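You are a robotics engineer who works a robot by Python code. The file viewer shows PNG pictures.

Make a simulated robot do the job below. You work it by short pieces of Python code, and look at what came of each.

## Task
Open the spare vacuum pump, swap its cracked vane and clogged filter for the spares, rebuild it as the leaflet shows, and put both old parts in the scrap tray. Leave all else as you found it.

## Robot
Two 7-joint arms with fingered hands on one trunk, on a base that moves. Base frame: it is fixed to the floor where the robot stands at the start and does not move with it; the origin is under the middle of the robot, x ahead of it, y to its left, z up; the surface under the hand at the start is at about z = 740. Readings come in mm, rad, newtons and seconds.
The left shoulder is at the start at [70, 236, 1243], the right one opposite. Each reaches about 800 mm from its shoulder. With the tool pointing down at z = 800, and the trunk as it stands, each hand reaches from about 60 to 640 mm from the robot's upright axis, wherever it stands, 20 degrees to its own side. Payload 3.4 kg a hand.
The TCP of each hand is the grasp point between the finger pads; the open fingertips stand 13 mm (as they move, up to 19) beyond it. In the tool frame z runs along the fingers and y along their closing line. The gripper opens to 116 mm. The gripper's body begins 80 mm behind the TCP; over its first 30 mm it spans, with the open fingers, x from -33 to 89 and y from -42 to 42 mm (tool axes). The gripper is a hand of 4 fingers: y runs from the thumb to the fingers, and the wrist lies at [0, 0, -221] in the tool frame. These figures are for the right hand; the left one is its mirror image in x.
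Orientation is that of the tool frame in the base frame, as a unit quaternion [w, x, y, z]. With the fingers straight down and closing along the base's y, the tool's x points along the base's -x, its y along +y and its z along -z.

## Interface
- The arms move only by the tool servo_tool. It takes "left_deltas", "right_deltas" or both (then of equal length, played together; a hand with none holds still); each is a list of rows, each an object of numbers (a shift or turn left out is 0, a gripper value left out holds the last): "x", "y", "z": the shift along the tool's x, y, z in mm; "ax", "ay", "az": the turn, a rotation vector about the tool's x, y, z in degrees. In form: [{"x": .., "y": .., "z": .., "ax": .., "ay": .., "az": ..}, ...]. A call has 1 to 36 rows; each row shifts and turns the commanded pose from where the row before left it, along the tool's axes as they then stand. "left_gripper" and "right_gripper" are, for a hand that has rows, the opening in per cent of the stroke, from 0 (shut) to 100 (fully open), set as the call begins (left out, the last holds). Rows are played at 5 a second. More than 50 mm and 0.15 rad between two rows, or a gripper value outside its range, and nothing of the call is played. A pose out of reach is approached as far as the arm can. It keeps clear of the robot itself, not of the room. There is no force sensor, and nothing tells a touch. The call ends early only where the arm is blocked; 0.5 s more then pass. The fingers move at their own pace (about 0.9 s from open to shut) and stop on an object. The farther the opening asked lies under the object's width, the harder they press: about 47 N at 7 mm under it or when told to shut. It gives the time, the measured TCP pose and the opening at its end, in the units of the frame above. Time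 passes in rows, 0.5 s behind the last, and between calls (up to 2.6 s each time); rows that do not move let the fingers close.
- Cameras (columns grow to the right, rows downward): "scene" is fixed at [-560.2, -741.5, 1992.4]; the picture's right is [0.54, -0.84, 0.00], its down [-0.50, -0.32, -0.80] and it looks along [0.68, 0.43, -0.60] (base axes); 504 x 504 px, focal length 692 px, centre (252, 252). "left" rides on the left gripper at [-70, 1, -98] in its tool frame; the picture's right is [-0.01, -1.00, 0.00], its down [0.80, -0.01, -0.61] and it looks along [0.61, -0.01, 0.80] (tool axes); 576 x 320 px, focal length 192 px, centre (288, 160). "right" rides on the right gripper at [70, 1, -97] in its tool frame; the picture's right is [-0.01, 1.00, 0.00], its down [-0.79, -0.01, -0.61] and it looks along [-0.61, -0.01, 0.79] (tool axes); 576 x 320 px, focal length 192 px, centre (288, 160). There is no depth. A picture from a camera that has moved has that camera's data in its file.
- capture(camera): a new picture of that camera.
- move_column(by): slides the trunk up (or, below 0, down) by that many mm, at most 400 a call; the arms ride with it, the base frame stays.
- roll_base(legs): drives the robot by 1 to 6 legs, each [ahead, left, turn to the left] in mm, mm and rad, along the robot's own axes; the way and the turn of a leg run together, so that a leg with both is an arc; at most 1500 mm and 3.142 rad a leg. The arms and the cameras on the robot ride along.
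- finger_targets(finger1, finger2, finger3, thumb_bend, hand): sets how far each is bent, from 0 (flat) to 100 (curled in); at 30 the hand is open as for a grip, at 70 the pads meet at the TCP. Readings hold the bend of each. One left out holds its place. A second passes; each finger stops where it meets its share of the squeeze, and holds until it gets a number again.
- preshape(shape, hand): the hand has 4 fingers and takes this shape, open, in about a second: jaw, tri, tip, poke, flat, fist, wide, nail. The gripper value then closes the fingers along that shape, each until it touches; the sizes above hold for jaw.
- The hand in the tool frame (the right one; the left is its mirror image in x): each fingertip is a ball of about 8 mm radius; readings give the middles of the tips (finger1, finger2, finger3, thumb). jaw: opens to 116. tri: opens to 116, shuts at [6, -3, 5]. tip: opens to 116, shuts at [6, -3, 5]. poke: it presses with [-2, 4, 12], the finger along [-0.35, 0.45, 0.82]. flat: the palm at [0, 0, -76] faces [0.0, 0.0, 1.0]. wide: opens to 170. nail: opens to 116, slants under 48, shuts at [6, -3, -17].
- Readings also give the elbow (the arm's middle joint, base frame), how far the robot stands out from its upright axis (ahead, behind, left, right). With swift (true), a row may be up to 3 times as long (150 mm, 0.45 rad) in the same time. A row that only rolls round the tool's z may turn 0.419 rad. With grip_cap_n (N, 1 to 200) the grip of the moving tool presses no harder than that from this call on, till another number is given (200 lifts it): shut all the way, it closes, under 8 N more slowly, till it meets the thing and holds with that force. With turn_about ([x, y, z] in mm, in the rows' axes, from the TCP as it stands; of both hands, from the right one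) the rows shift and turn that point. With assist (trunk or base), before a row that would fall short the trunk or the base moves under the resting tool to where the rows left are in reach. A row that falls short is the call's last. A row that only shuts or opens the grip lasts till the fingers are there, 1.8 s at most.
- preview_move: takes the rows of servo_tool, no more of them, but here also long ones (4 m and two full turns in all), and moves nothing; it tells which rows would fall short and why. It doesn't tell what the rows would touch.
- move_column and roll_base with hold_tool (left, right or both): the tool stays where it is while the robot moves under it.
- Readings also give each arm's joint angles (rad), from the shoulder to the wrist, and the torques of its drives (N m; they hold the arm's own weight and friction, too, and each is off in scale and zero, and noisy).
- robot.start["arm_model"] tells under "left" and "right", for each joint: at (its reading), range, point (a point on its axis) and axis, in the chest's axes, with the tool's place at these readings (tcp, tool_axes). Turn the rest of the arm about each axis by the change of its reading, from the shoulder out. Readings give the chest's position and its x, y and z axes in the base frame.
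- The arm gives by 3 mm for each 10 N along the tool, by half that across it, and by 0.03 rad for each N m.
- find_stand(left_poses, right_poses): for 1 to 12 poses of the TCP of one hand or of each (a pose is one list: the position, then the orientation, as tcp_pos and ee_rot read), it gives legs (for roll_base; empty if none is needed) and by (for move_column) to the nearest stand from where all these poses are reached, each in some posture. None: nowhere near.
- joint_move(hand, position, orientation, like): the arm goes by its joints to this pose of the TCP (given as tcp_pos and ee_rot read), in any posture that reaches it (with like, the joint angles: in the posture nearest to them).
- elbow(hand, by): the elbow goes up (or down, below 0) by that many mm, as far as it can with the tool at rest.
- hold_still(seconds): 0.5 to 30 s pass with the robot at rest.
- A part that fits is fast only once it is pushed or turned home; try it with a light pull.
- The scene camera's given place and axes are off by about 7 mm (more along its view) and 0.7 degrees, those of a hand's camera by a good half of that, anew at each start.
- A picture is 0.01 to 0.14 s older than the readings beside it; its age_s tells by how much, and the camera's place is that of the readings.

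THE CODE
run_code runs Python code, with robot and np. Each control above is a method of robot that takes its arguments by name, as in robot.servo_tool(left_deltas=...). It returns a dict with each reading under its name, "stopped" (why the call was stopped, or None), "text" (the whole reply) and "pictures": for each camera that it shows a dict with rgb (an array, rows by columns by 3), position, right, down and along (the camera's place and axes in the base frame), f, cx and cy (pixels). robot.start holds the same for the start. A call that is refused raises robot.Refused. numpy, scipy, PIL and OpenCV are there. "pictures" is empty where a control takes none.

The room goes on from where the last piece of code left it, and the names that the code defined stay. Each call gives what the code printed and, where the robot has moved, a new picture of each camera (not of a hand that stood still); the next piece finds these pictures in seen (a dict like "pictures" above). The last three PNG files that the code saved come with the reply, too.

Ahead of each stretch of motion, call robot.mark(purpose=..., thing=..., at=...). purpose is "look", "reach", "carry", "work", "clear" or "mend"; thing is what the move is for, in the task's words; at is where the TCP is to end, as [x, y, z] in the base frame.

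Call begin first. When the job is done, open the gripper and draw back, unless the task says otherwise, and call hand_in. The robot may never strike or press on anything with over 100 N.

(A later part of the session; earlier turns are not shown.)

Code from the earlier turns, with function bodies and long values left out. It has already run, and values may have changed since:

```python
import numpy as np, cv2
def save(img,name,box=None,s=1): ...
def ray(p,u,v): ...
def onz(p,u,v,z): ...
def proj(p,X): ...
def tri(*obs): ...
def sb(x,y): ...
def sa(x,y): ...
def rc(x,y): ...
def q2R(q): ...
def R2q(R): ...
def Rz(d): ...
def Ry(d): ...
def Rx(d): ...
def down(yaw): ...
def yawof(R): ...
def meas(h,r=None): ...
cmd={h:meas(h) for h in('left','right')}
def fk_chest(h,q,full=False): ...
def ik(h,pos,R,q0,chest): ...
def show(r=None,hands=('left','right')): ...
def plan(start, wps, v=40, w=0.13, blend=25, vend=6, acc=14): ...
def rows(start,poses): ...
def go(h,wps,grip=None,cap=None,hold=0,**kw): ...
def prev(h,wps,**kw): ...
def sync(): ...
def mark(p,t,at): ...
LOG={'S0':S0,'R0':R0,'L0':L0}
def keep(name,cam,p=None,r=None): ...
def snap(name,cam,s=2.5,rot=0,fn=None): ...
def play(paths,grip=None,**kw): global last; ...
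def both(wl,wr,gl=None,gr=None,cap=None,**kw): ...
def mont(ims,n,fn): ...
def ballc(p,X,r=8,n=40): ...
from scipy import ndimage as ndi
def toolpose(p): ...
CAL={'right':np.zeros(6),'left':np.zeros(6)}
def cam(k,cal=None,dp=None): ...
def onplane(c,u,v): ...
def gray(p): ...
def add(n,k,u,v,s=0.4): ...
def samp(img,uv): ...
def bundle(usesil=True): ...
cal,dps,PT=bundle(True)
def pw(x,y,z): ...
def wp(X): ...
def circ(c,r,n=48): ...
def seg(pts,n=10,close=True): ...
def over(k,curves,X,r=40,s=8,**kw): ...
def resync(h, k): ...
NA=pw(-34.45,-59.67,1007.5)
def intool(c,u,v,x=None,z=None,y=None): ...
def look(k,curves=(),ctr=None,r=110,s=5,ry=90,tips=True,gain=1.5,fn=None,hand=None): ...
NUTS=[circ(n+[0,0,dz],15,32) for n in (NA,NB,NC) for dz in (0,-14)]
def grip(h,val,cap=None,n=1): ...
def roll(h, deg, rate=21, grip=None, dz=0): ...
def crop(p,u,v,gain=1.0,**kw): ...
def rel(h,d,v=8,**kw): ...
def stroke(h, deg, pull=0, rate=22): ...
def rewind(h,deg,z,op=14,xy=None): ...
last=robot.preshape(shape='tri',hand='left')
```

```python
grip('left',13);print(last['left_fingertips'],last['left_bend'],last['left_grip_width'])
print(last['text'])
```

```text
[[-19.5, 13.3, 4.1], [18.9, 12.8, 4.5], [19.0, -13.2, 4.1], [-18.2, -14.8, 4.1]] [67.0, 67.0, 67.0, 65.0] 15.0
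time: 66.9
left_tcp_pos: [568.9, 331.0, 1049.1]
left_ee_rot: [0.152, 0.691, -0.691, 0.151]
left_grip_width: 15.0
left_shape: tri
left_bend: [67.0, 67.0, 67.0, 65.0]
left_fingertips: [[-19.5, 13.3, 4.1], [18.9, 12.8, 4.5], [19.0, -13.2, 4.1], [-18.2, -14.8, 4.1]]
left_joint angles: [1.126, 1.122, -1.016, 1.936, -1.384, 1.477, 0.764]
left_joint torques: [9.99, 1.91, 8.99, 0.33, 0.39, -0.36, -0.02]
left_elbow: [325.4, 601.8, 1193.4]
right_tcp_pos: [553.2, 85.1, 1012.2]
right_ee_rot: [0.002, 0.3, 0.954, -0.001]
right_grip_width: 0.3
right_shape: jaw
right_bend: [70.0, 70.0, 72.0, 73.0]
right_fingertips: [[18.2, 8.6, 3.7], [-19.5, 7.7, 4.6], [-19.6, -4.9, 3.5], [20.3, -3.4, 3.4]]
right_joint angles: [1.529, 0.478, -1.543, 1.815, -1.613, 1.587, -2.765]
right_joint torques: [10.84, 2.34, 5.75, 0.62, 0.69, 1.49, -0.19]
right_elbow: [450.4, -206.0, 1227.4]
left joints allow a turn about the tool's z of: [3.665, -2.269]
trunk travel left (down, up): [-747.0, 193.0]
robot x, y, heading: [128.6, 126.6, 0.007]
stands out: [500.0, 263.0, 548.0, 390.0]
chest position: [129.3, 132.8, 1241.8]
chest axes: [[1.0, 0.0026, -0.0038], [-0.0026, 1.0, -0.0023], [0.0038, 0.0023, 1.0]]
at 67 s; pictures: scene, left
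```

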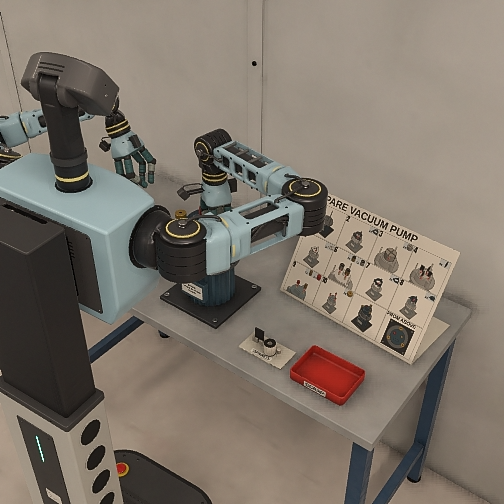

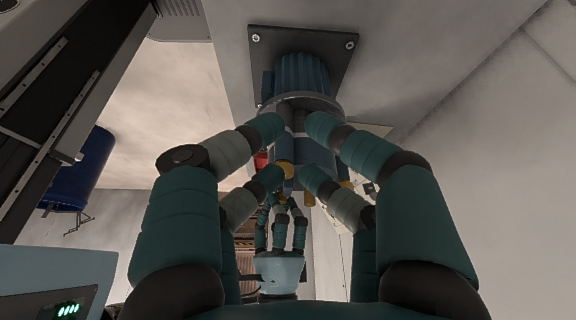

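```python
mark('work','thumb nut',[NA[0],NA[1],1016])
p0,R=cmd['right'];play({'right':[(p0+[0,0,-a],R) for a in (0,1,2,2)]},{'right':14})
R19=snap('R19','right',0);show(hands=['right']);print(last['right_fingertips'])
grip('right',0,cap=8);show(hands=['right']);print(last['right_fingertips'])
R20=snap('R20','right',0)
rel('right',[0,0,4],v=3,vend=2);show(hands=['right']);print(last['right_fingertips'])
R21=snap('R21','right',0);L21=snap('L21','left',0)
mont([look(k,r=36,ry=36,s=9,tips=False,gain=1.6) for k in('R19','R20','R21')]+[look(k,NUTS,ctr=NA,r=27,ry=27,s=12,tips=False) for k in ('L17','L21')],3,'a.png')
```

```text
right t 68.6 pos [ 552.7   83.5 1010.4] yaw -35.2 z [-0. -0. -1.] err [ 1.06 -0.65  0.4 ] [-0.04  0.25 -0.17] w 17.3 jaw 
   q [ 1.52  0.48 -1.54  1.81 -1.61  1.58 -2.76] tau [11.29  0.12  7.03 -0.34 -0.08 -0.07 -0.17] bend [65.0, 65.0, 65.0, 64.0]
[[19.7, 16.3, 4.0], [-18.6, 16.1, 5.0], [-19.1, -15.5, 3.9], [17.4, -16.2, 5.0]]
right t 70.0 pos [ 552.2   82.9 1009.3] yaw -35.0 z [-0. -0. -1.] err [ 0.56 -1.25 -0.7 ] [-0.07  0.14 -0.02] w 5.1 jaw 
   q [ 1.52  0.48 -1.55  1.81 -1.61  1.58 -2.77] tau [12.63  0.72  7.86 -0.07  0.04  0.06 -0.12] bend [70.0, 70.0, 70.0, 69.0]
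[[18.3, 9.0, 3.7], [-19.8, 8.9, 4.6], [-19.0, -9.7, 3.2], [19.4, -8.4, 4.2]]
right t 70.9 pos [ 552.7   85.2 1010.5] yaw -35.0 z [-0. -0. -1.] err [ 1.06  1.05 -3.5 ] [-0.07  0.14 -0.02] w 4.5 jaw 
   q [ 1.52  0.48 -1.54  1.82 -1.61  1.59 -2.76] tau [15.3   1.05 10.38  0.11 -0.09  0.17 -0.13] bend [70.0, 70.0, 70.0, 69.0]
[[19.3, 8.3, 3.1], [-19.8, 8.9, 4.6], [-18.9, -8.4, 2.7], [19.4, -8.4, 4.2]]
at 71 s; pictures: scene, right, a.png
```

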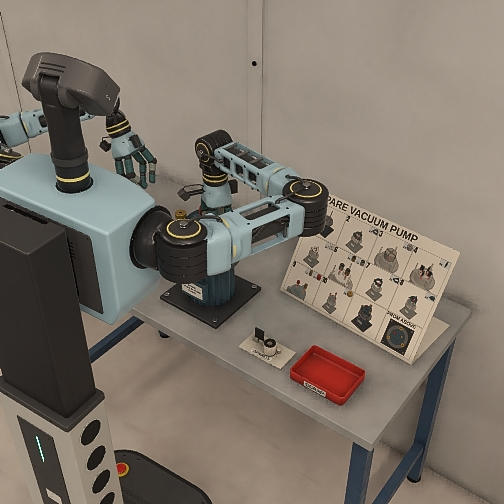

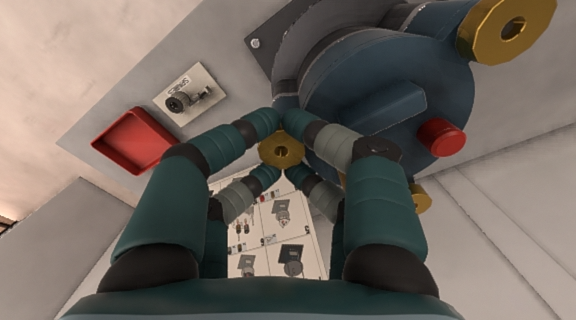

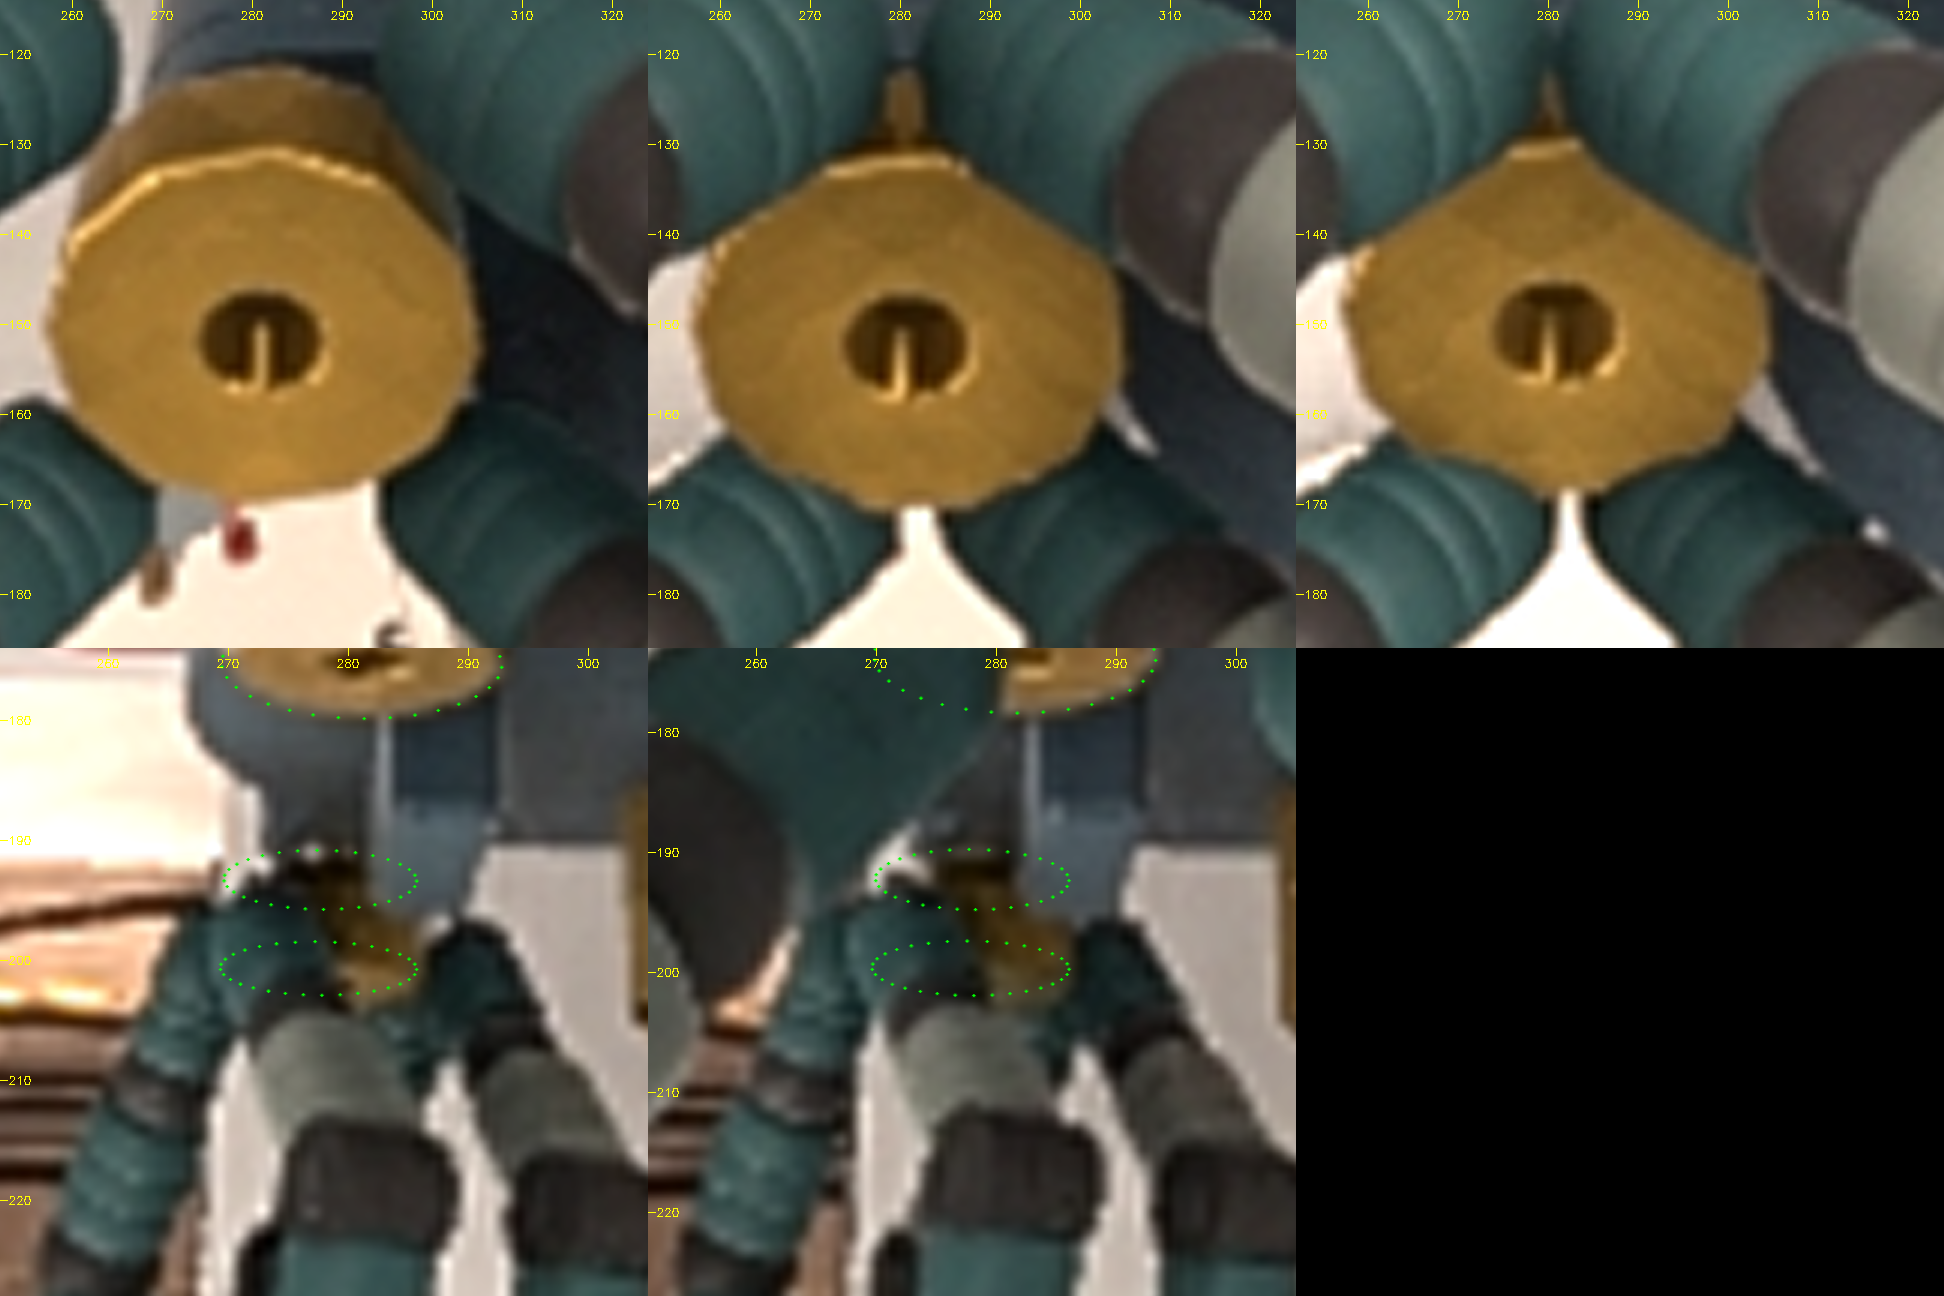

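```python
rewind('right',-325,1010.5)
grip('right',0,cap=8);show(hands=['right']);print(last['right_fingertips'])
R22=snap('R22','right',0)
stroke('right',165,pull=3);show(hands=['right']);print(last['right_fingertips'])
R23=snap('R23','right',0);L23=snap('L23','left',0)
mont([look(k,r=36,ry=36,s=9,tips=False,gain=1.6) for k in('R22','R23')]+[look(k,NUTS,ctr=NA,r=27,ry=27,s=12,tips=False) for k in ('L23',)],3,'a.png')
```

```text
right t 76.4 pos [ 553.1   83.4 1008.9] yaw -0.1 z [-0. -0. -1.] err [ 1.46 -0.75 -1.6 ] [-0.11 -0.   -0.11] w 3.4 jaw 
   q [ 1.41  0.47 -1.44  1.81 -1.7   1.67  2.9 ] tau [12.26  0.97  7.6   0.32 -0.26 -0.04 -0.17] bend [70.0, 70.0, 70.0, 69.0]
[[19.6, 7.9, 4.2], [-18.5, 9.4, 4.5], [-20.0, -6.9, 4.0], [18.8, -8.2, 3.9]]
right t 79.0 pos [ 552.2   83.7 1009.8] yaw 165.1 z [ 0.  0. -1.] err [ 0.56 -0.45 -3.7 ] [ 0.11 -0.01  0.07] w 3.2 jaw 
   q [ 1.47  0.48 -1.49  1.82 -1.66  1.62  0.03] tau [13.83  0.92  9.63  0.78 -0.01  0.09 -0.23] bend [70.0, 70.0, 70.0, 69.0]
[[19.6, 7.9, 4.2], [-18.9, 7.4, 3.0], [-20.0, -6.9, 4.0], [18.8, -8.2, 3.9]]
at 79 s; pictures: scene, right, a.png
```

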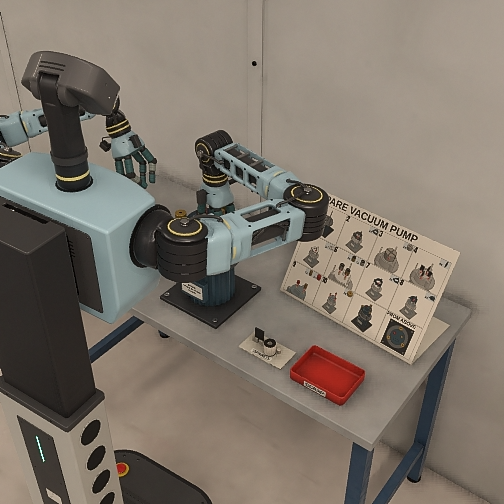

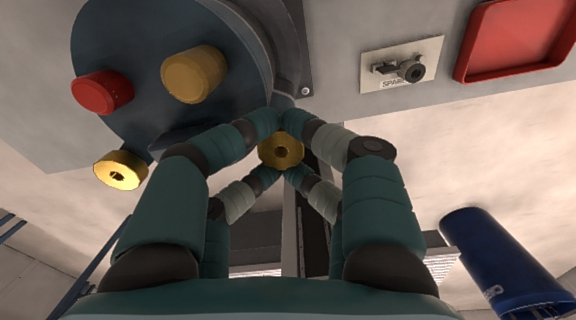

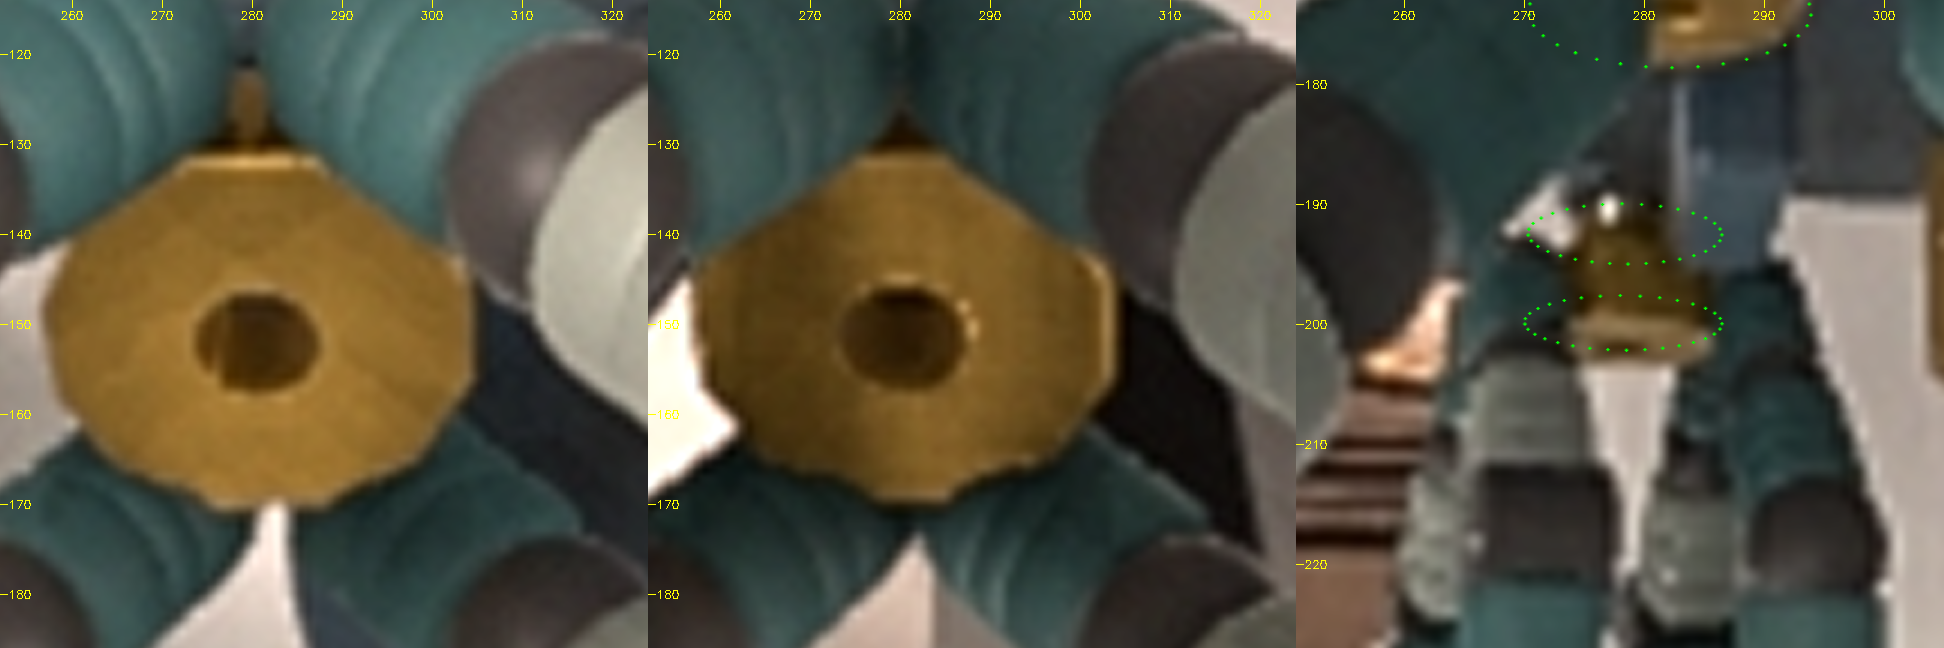

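```python
stroke('right',165);show(hands=['right']);print(last['right_fingertips'])
R24=snap('R24','right',0);L24=snap('L24','left',0)
mont([look(k,r=36,ry=36,s=9,tips=False,gain=1.6) for k in('R23','R24')]+[look(k,NUTS,ctr=NA,r=27,ry=27,s=12,tips=False) for k in ('L24',)],3,'a.png')
```

```text
right t 81.3 pos [ 552.1   84.8 1010.5] yaw -29.9 z [-0. -0. -1.] err [ 0.46  0.65 -3.  ] [-0.08  0.14  0.09] w 1.6 jaw 
   q [ 1.5   0.48 -1.52  1.82 -1.63  1.6  -2.85] tau [13.62  0.33  8.28  0.12  0.14  0.38 -0.23] bend [70.0, 70.0, 70.0, 72.0]
[[19.6, 7.9, 4.2], [-18.4, 8.1, 3.2], [-19.1, -6.5, 4.3], [19.5, -7.4, 4.6]]
at 81 s; pictures: scene, right, a.png
```

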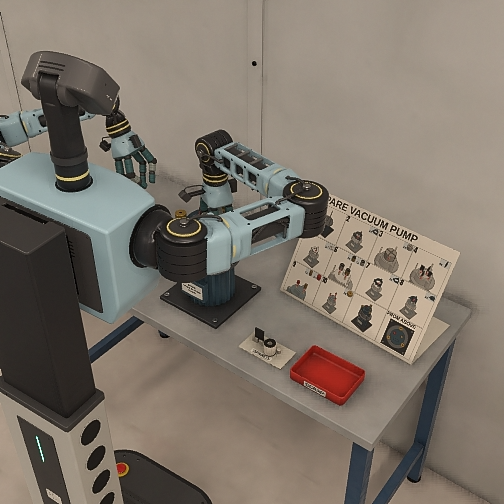

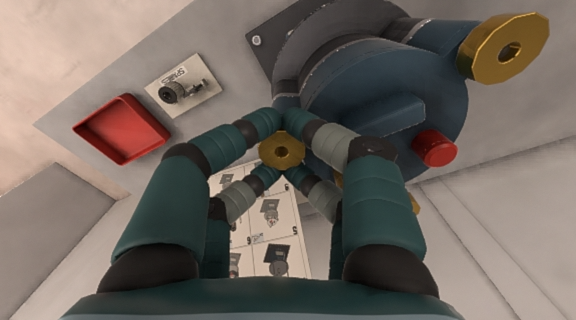

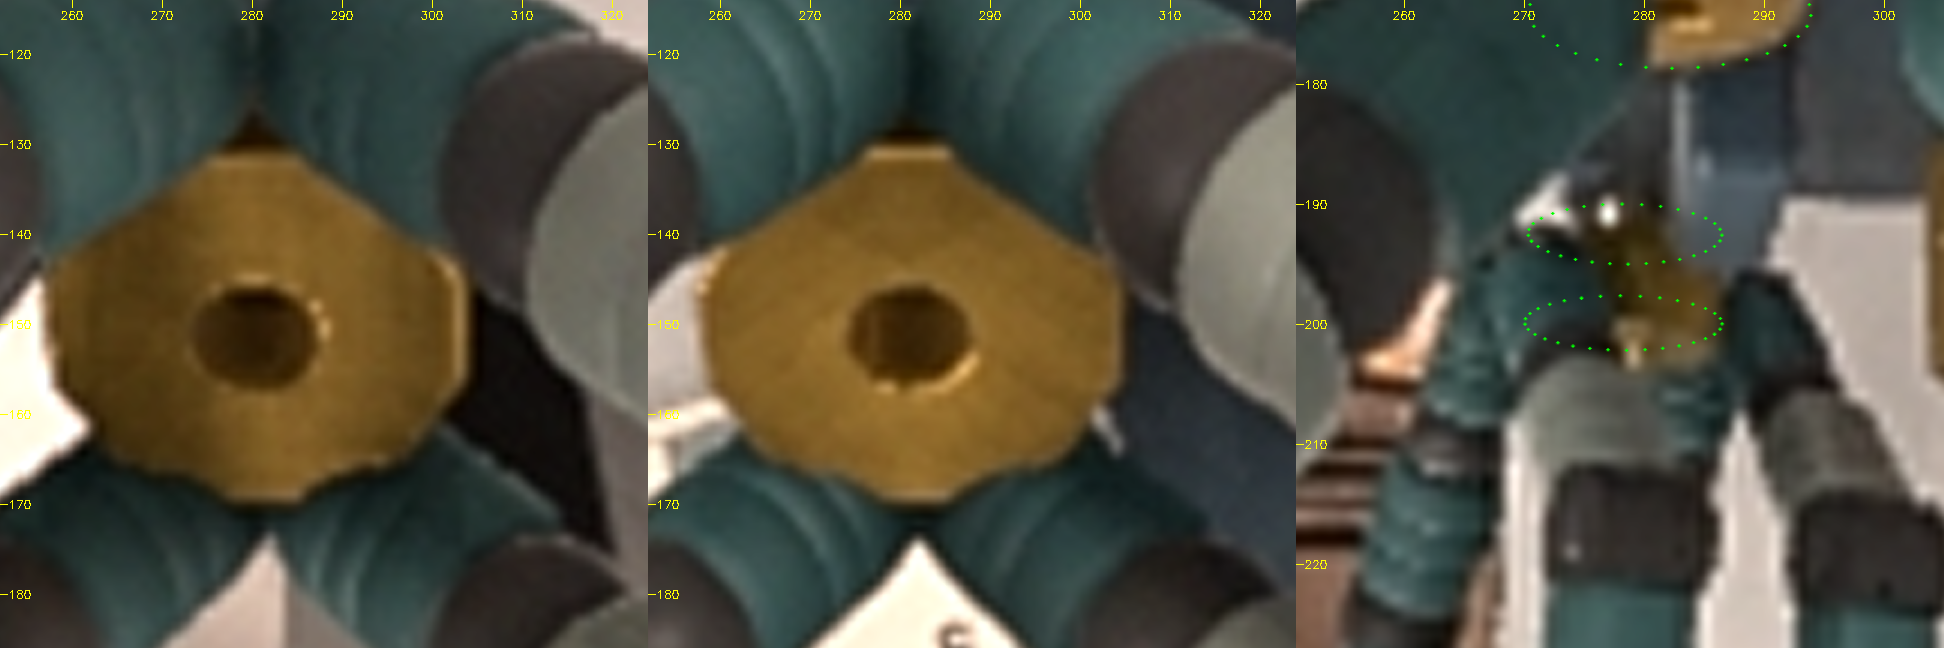

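```python
def hole(k,uv=None,r=11):
    c=cam(k);im=c['rgb'].astype(float)
    if uv is None: uv=proj(c,c['tcp']+c['R']@[0,0,-1])
    g=im[...,0]+im[...,1];yy,xx=np.mgrid[:320,:576];u,v=uv
    for it in range(4):
        d=np.hypot(xx-u,(yy-v)*1.15);ring=np.median(g[(d>8.5)&(d<12)]);core=np.median(g[d<4]);m=(d<r-1.5)&(g<(ring+core)/2)
        m=ndi.binary_fill_holes(ndi.binary_closing(m,iterations=2));u,v=xx[m].mean(),yy[m].mean()
    return np.array([u,v])
def nutz(k,N):
    c=cam(k);o,d=ray(c,*hole(k));t=((N[:2]-o[:2])@d[:2])/(d[:2]@d[:2]);X=o+t*d
    return X[2]
for k in('R7','R13','R16','R19','R22','R23','R24'): print(k,hole(k),round(nutz(k,NA),1))
cnt=[24]
def nx(h):
    cnt[0]+=1;k=h[0].upper()+str(cnt[0]);snap(k,h,0);return k
total=1295;ztop=1012.0
for i in range(2):
    rewind('right',-330,ztop+0.3,xy=NA[:2]+[.5,-.2])
    k0=nx('right');grip('right',0,cap=8)
    stroke('right',330,pull=3.2);total+=330;ztop+=1.15
    k=nx('right');ez=cam(k)['tcp'][2]-cmd['right'][0][2]
    print(total,k0,'top before %.1f after %.1f'%(nutz(k0,NA),nutz(k,NA)),'ez %.1f'%ez,last['right_joint torques'],last['right_fingertips'])
    if ez>-1.2: break
kl=nx('left')
mont([look(q,r=36,ry=36,s=9,tips=False,gain=1.6) for q in(k0,k)]+[look(kl,NUTS,ctr=NA,r=27,ry=27,s=12,tips=False)],3,'a.png')
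```

```text
R7 [281.85 151.71] 1007.2
R13 [280.53 150.78] 1007.8
R16 [282.73 151.23] 1009.0
R19 [280.97 151.47] 1011.1
R22 [280.63 152.04] 1010.4
R23 [279.64 151.46] 1009.3
R24 [280.89 151.04] 1011.1
1625 R25 top before 1011.2 after 1016.9 ez 0.4 [12.42, 0.14, 7.39, -0.18, 0.01, 0.06, -0.19] [[19.4, 7.3, 4.2], [-18.9, 9.0, 2.9], [-18.7, -6.8, 5.3], [20.1, -4.7, 3.1]]
at 92 s; pictures: scene, right, a.png
```

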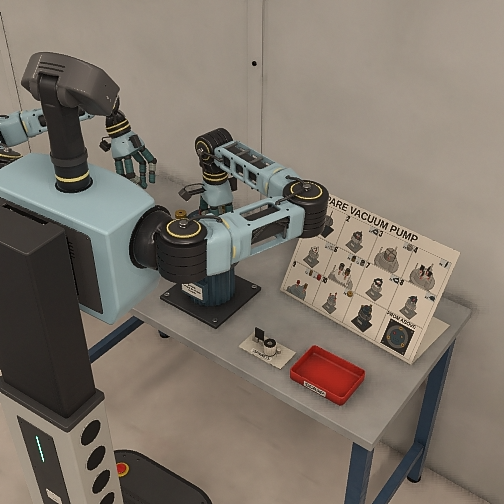

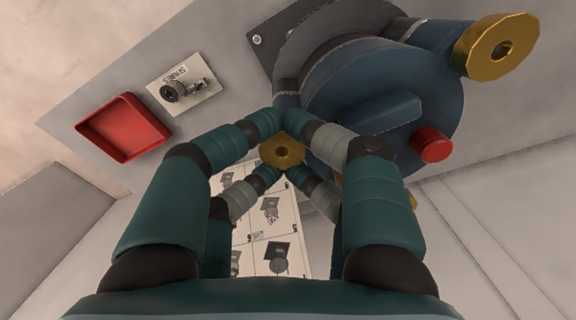

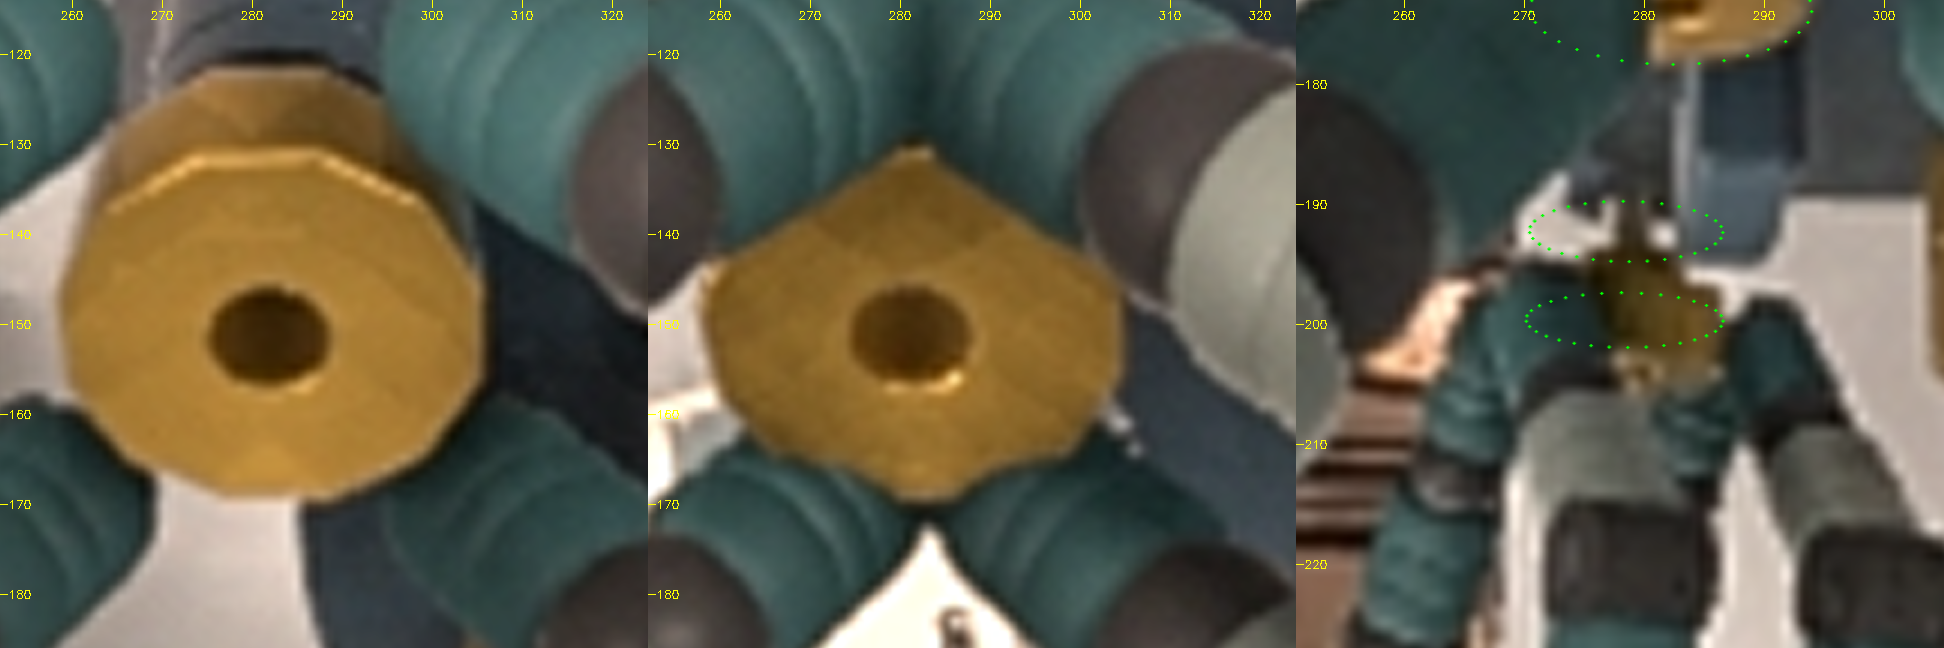

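```python
SP=np.array([480,-125,755.])
ks=['R0','R5','R6','R11','R23','R24']
ims=[look(k,ctr=SP,r=52,ry=45,s=6,tips=False,gain=1.1) for k in ks]
mont(ims,3,'a.png')
print([proj(cam(k),SP).round() for k in ks])
```

```text
[array([266.,   4.]), array([173.,  12.]), array([151.,  12.]), array([185., 119.]), array([413.,  72.]), array([166.,  91.])]
at 92 s; pictures: a.png
```

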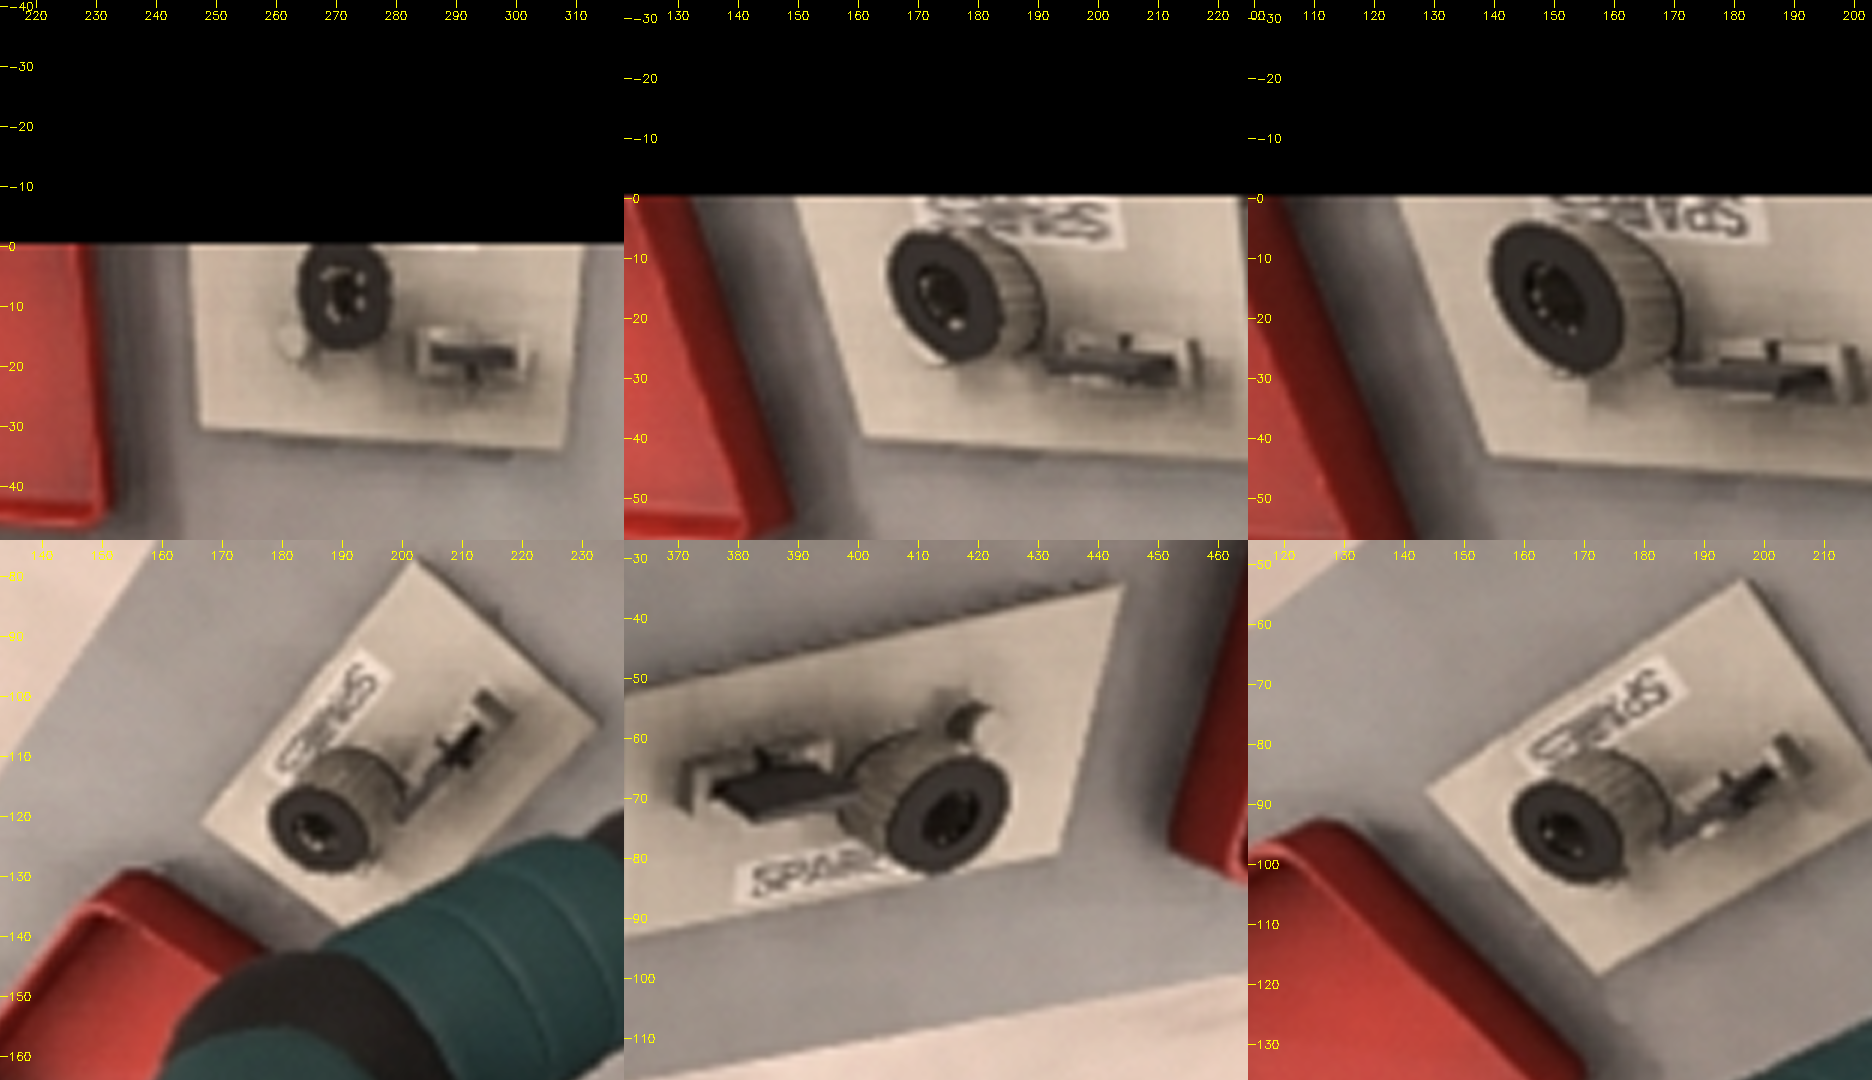

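```python
for n,k,u,v in [('mFR','R0',247.5,30.3),('mFR','R5',161,39.7),('mFR','R6',139.2,42.8),('mFR','R23',444.2,34.3),('mFR','R24',172.2,118.7),
 ('mNR','R11',166.5,121.2),('mNR','R23',433.5,79.2),('mNR','R24',143.5,87.7),('mFL','R0',307.8,33.8),('mFL','R11',233,104.7),
 ('spf','R0',271.3,7.8),('spf','R5',174.3,16.5),('spf','R6',150.2,16.7),('spf','R11',186,122.3),('spf','R23',415,72.5),('spf','R24',166.8,94.7)]: add(n,k,u,v)
L=[]
for k in('R6','R7','R10','R11','R23','R24'):
    c=cam(k)
    for n in('B','C','red','sil','bNR','bNL','bFR'):
        uv=proj(c,PT[n])
        if 8<uv[0]<568 and 8<uv[1]<270 and (PT[n]-c['position'])@c['along']>0: L.append((n,k,uv))
ims=[]
for n,k,uv in L:
    im=crop(cam(k),*uv,r=20,s=5,marks=[uv],gain=1.4);cv2.putText(im,n+' '+k,(60,190),0,.6,(0,255,0),2);ims.append(im)
mont(ims,8,'a.png');print([(n,k,uv.round(1)) for n,k,uv in L])
```

```text
[('B', 'R6', array([441.6, 138.8])), ('C', 'R6', array([334.4, 218.8])), ('red', 'R6', array([378.8, 185. ])), ('sil', 'R6', array([315.3, 193.9])), ('bNR', 'R6', array([271.7,  24.7])), ('bNL', 'R6', array([376.4,  32.6])), ('bFR', 'R6', array([271., 122.])), ('B', 'R7', array([467.6, 161.6])), ('C', 'R7', array([340.1, 242.9])), ('red', 'R7', array([391.4, 209.3])), ('sil', 'R7', array([320., 222.])), ('bNR', 'R7', array([270.9,  26.4])), ('bNL', 'R7', array([383. ,  34.9])), ('bFR', 'R7', array([270.4, 128.3])), ('B', 'R10', array([275.9, 248.9])), ('C', 'R10', array([147.2, 206.8])), ('red', 'R10', array([219.9, 229.9])), ('sil', 'R10', array([200.3, 198. ])), ('bNR', 'R10', array([317.9,  48.8])), ('bNL', 'R10', array([305.1, 140.5])), ('bFR', 'R10', array([208.7,  41.2])), ('C', 'R11', array([433.8, 192.3])), ('red', 'R11', array([460.5, 118.8])), ('sil', 'R11', array([369.9, 187.9])), ('bNR',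 'R11', array([250.6,  49.3])), ('bFR', 'R11', array([315.1, 122.5])), ('B', 'R23', array([116.1, 177.4])), ('red', 'R23', array([95.1, 99.8])), ('sil', 'R23', array([186.5,  86.1])), ('bNR', 'R23', array([304.2,  91.6])), ('bNL', 'R23', array([216.2, 109.6])), ('B', 'R24', array([507.3,  52.9])), ('C', 'R24', array([400.2, 213. ])), ('red', 'R24', array([438., 155.])), ('sil', 'R24', array([353.3, 199.2])), ('bNR', 'R24', array([255.5,  39.8])), ('bFR', 'R24', array([300.5, 127.4]))]
at 92 s; pictures: a.png
```

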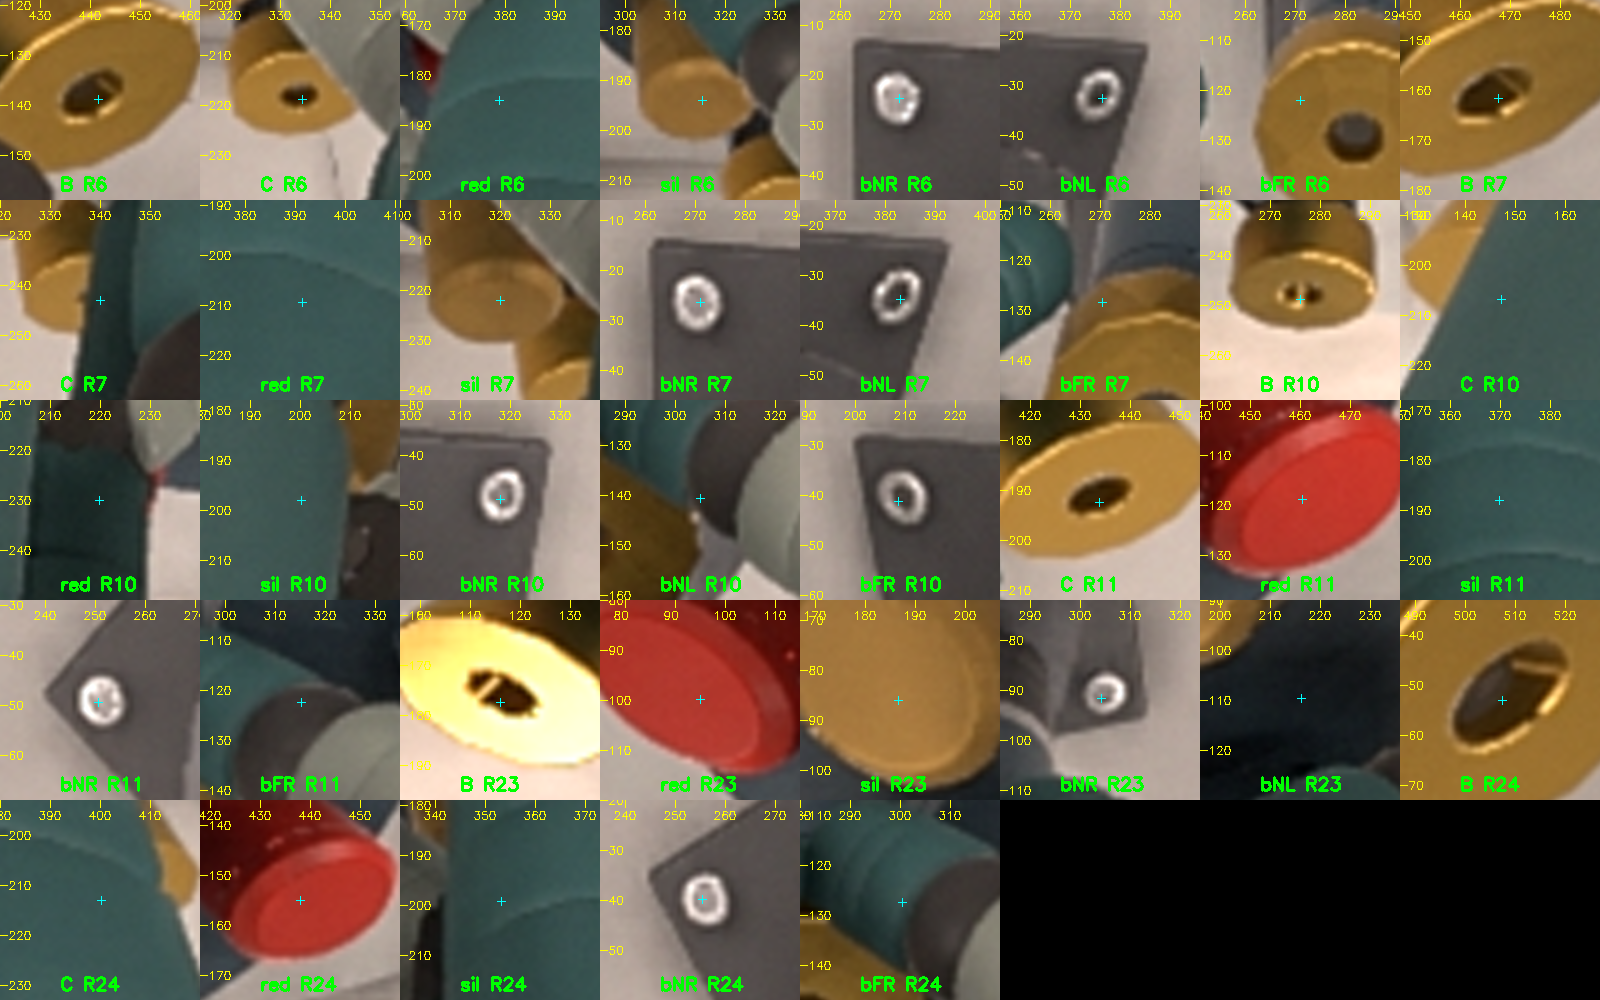

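```python
D={('B','R6'):(-1.2,-.4),('C','R6'):(-.8,-.6),('bNR','R6'):(-.6,-.2),('bNL','R6'):(-.6,-.8),('B','R7'):(-.8,-1),('bNR','R7'):(-.6,0),('bNL','R7'):(-.8,-.8),('B','R10'):(0,-1),('bNR','R10'):(.4,-.8),('bFR','R10'):(.8,-.8),('C','R11'):(0,-1),('bNR','R11'):(.6,-.4),('B','R23'):(.2,-1.6),('bNR','R23'):(.8,-1.2),('B','R24'):(1.6,-1),('bNR','R24'):(.8,0)}
for n,k,uv in L:
    if (n,k) in D: add(n,k,*(uv+D[(n,k)]))
add('A','R6',281.9,129.3);add('A','R7',281.85,151.7)
cal,dps,PT=bundle(True);CAL.update(cal)
for k in dps: LOG[k]['dp']=dps[k]
for n in PT:
    if n[0]!='f': print(n,PT[n])
PC=np.mean([PT[n] for n in 'ABC'],0);PYAW=np.degrees(np.arctan2(*(PT['C']-PC)[1::-1]));print(PC,PYAW)
c=cam('R5')
zt=np.mean([PT[n][2] for n in('mFR','mNR','mFL')])
cv=[seg([pw(a,b,z) for a,b in((-100,-100),(-100,100),(100,100),(100,-100))],30) for z in (zt-1,zt+7)]
mont([look('L5',cv,ctr=pw(0,60,750),r=70,ry=50,s=6,tips=False),look('R10',cv,ctr=pw(0,-70,750),r=80,ry=50,s=6,tips=False)],2,'a.png')
```

```text
cal {'right': array([-0.9 ,  4.74,  0.62, -3.88, -2.26,  2.6 ]), 'left': array([ 0.98,  3.11,  4.45, -4.24,  7.14,  6.67])} rb 7.780297528120903 sil rms 0.46221345873635167 
sd [0.37 0.34 0.8  1.19 1.09 1.21 0.73 0.59 0.89 2.09 2.54 1.73]
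L0 dp [ 0.03  0.01 -0.01  0.05 -0.06  0.06] rms 0.03 1
L1 dp [-0.22  0.06 -0.03  0.11  0.18 -0.4 ] rms 0.07 2
L5 dp [ 0.36  0.02 -0.07 -0.01 -0.23  0.48] rms 0.30 7
R0 dp [-0.08  0.03 -0.06  0.75 -0.    0.28] rms 0.11 59
R1 dp [-0.06 -0.01 -0.13  0.32  0.35  0.21] rms 0.08 56
R10 dp [ 0.24 -0.09  0.13 -0.16 -0.48  0.08] rms 0.12 3
R11 dp [ 0.09 -0.3   0.4  -0.72  0.05  0.1 ] rms 0.16 5
R23 dp [-0.14  0.12 -0.1   0.35  0.05  0.03] rms 0.17 5
R24 dp [ 0.02 -0.47 -0.21 -0.19  0.24 -0.06] rms 0.20 5
R3 dp [ 0.45 -0.17  0.49  0.07 -0.06 -0.3 ] rms 0.06 33
R4 dp [-0.89 -0.09 -0.34 -0.32  0.05 -0.16] rms 0.06 70
R5 dp [-0.12 -0.   -0.07 -0.13  0.15  0.42] rms 0.09 43
R6 dp [ 0.03  0.59  0.12  0.28 -0.22 -0.12] rms 0.13 7
R7 dp [ 0.06  0.39 -0.01  0.63  0.04 -0.54] rms 0.18 4
A [ 551.69   83.63 1006.82]
B [ 560.29  202.85 1006.96]
C [ 659.14  135.85 1006.88]
red [ 609.19  169.39 1006.61]
sil [ 604.49  109.68 1021.25]
bNR [499.22  61.82 756.57]
bNL [511.01 231.05 757.64]
bFR [668.94  50.26 756.03]
mFR [ 522.88 -168.81  746.56]
mNR [ 454.64 -163.35  747.49]
mFL [531.52 -40.89 744.  ]
spf [ 486.65 -114.61  778.25]
[ 590.37  140.78 1006.89] -4.098665340154949
at 92 s; pictures: a.png
```

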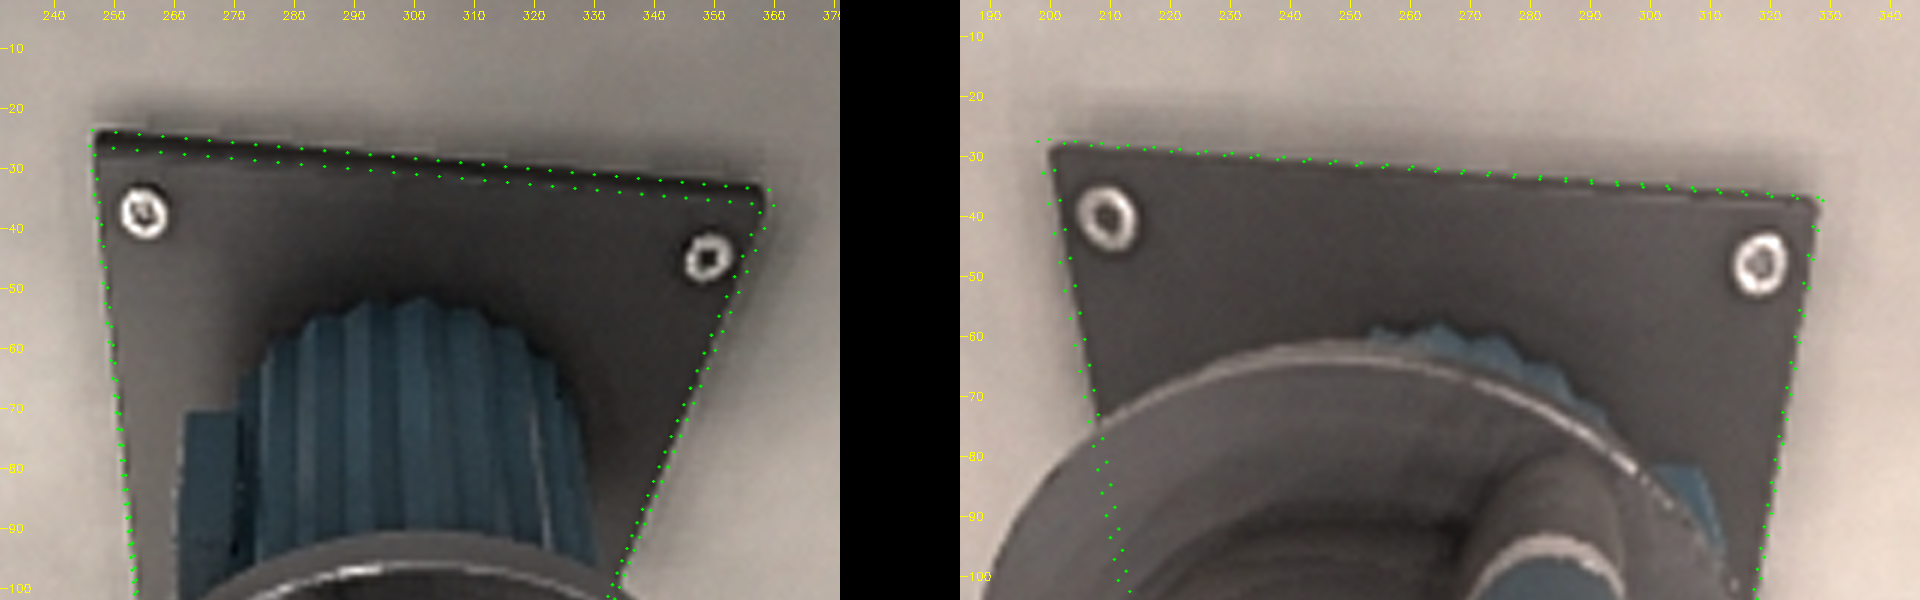

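```python
ZT=744.5
NA=pw(-34.5,-59.75,1006.9);NB=pw(-34.5,59.75,1006.9);NC=pw(69,0,1006.9);print(NA,NB,NC)
NUTS=[circ(n+[0,0,dz],14.4,32) for n in (NA,NB,NC) for dz in (0,-12)]
def qpred(h,pos,R,q0=None):
    q,err=ik(h,np.array(pos,float),R,np.array(last[h+'_joint angles'] if q0 is None else q0),np.array(last['chest position']));return q,round(err,1)
TA=np.array([605,-60,ZT+17.])
print(qpred('right',TA,down(300)))
try: print(robot.preview_move(left_deltas=[{'x':10,'az':20}])['text'][:200])
except Exception as ex: print(ex)
p0,R=cmd['right']
wr=[(p0+[0,0,28],R,6),(np.array([570,0,1050.]),down(318)),(np.array([600,-55,960.]),down(300)),(TA+[0,0,40],down(296)),(TA+[0,0,8],down(296),12)]
prev('right',wr)
mark('carry','thumb nut',TA)
go('right',wr);show(hands=['right']);print(last['right_fingertips'])
k=nx('right');kl=nx('left');print(hole(k))
mont([look(k,r=80,ry=70,s=5,tips=False),look(kl,NUTS,ctr=NA,r=30,ry=30,s=11,tips=False)],2,'a.png')
```

```text
[ 551.69   83.65 1006.9 ] [ 560.23  202.84 1006.9 ] [ 659.2   135.85 1006.9 ]
(array([ 1.1 ,  0.6 , -1.71,  1.33, -1.88,  1.1 , -2.83]), np.float64(0.0))
every row is in reach
left fingertips at the last pose, as now bent (base frame): [[561.0, 341.0, 1040.0], [548.0, 309.0, 1056.0], [576.0, 300.0, 1060.0], [589.0, 332.0, 1044.0]]
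every row is in reach
right fingertips at the last pose, as now bent (base frame): [[604.0, -40.0, 765.0], [622.0, -74.0, 766.0], [607.0, -81.0, 764.0], [592.0, -45.0, 766.0]]
right t 95.8 pos [605.  -60.3 768.6] yaw -64.1 z [-0.  0. -1.] err [ 0.  -0.3 -0.9] [ 0.06  0.1  -0.11] w 1.3 jaw 
   q [ 1.09  0.64 -1.68  1.38 -1.9   1.12 -2.75] tau [11.77  2.17  6.16  1.56 -0.07 -0.09 -0.12] bend [70.0, 70.0, 71.0, 73.0]
[[19.4, 7.3, 4.2], [-18.9, 9.0, 2.9], [-19.5, -5.6, 5.4], [20.1, -4.7, 3.1]]
[281.07 151.27]
at 96 s; pictures: scene, right, a.png
```

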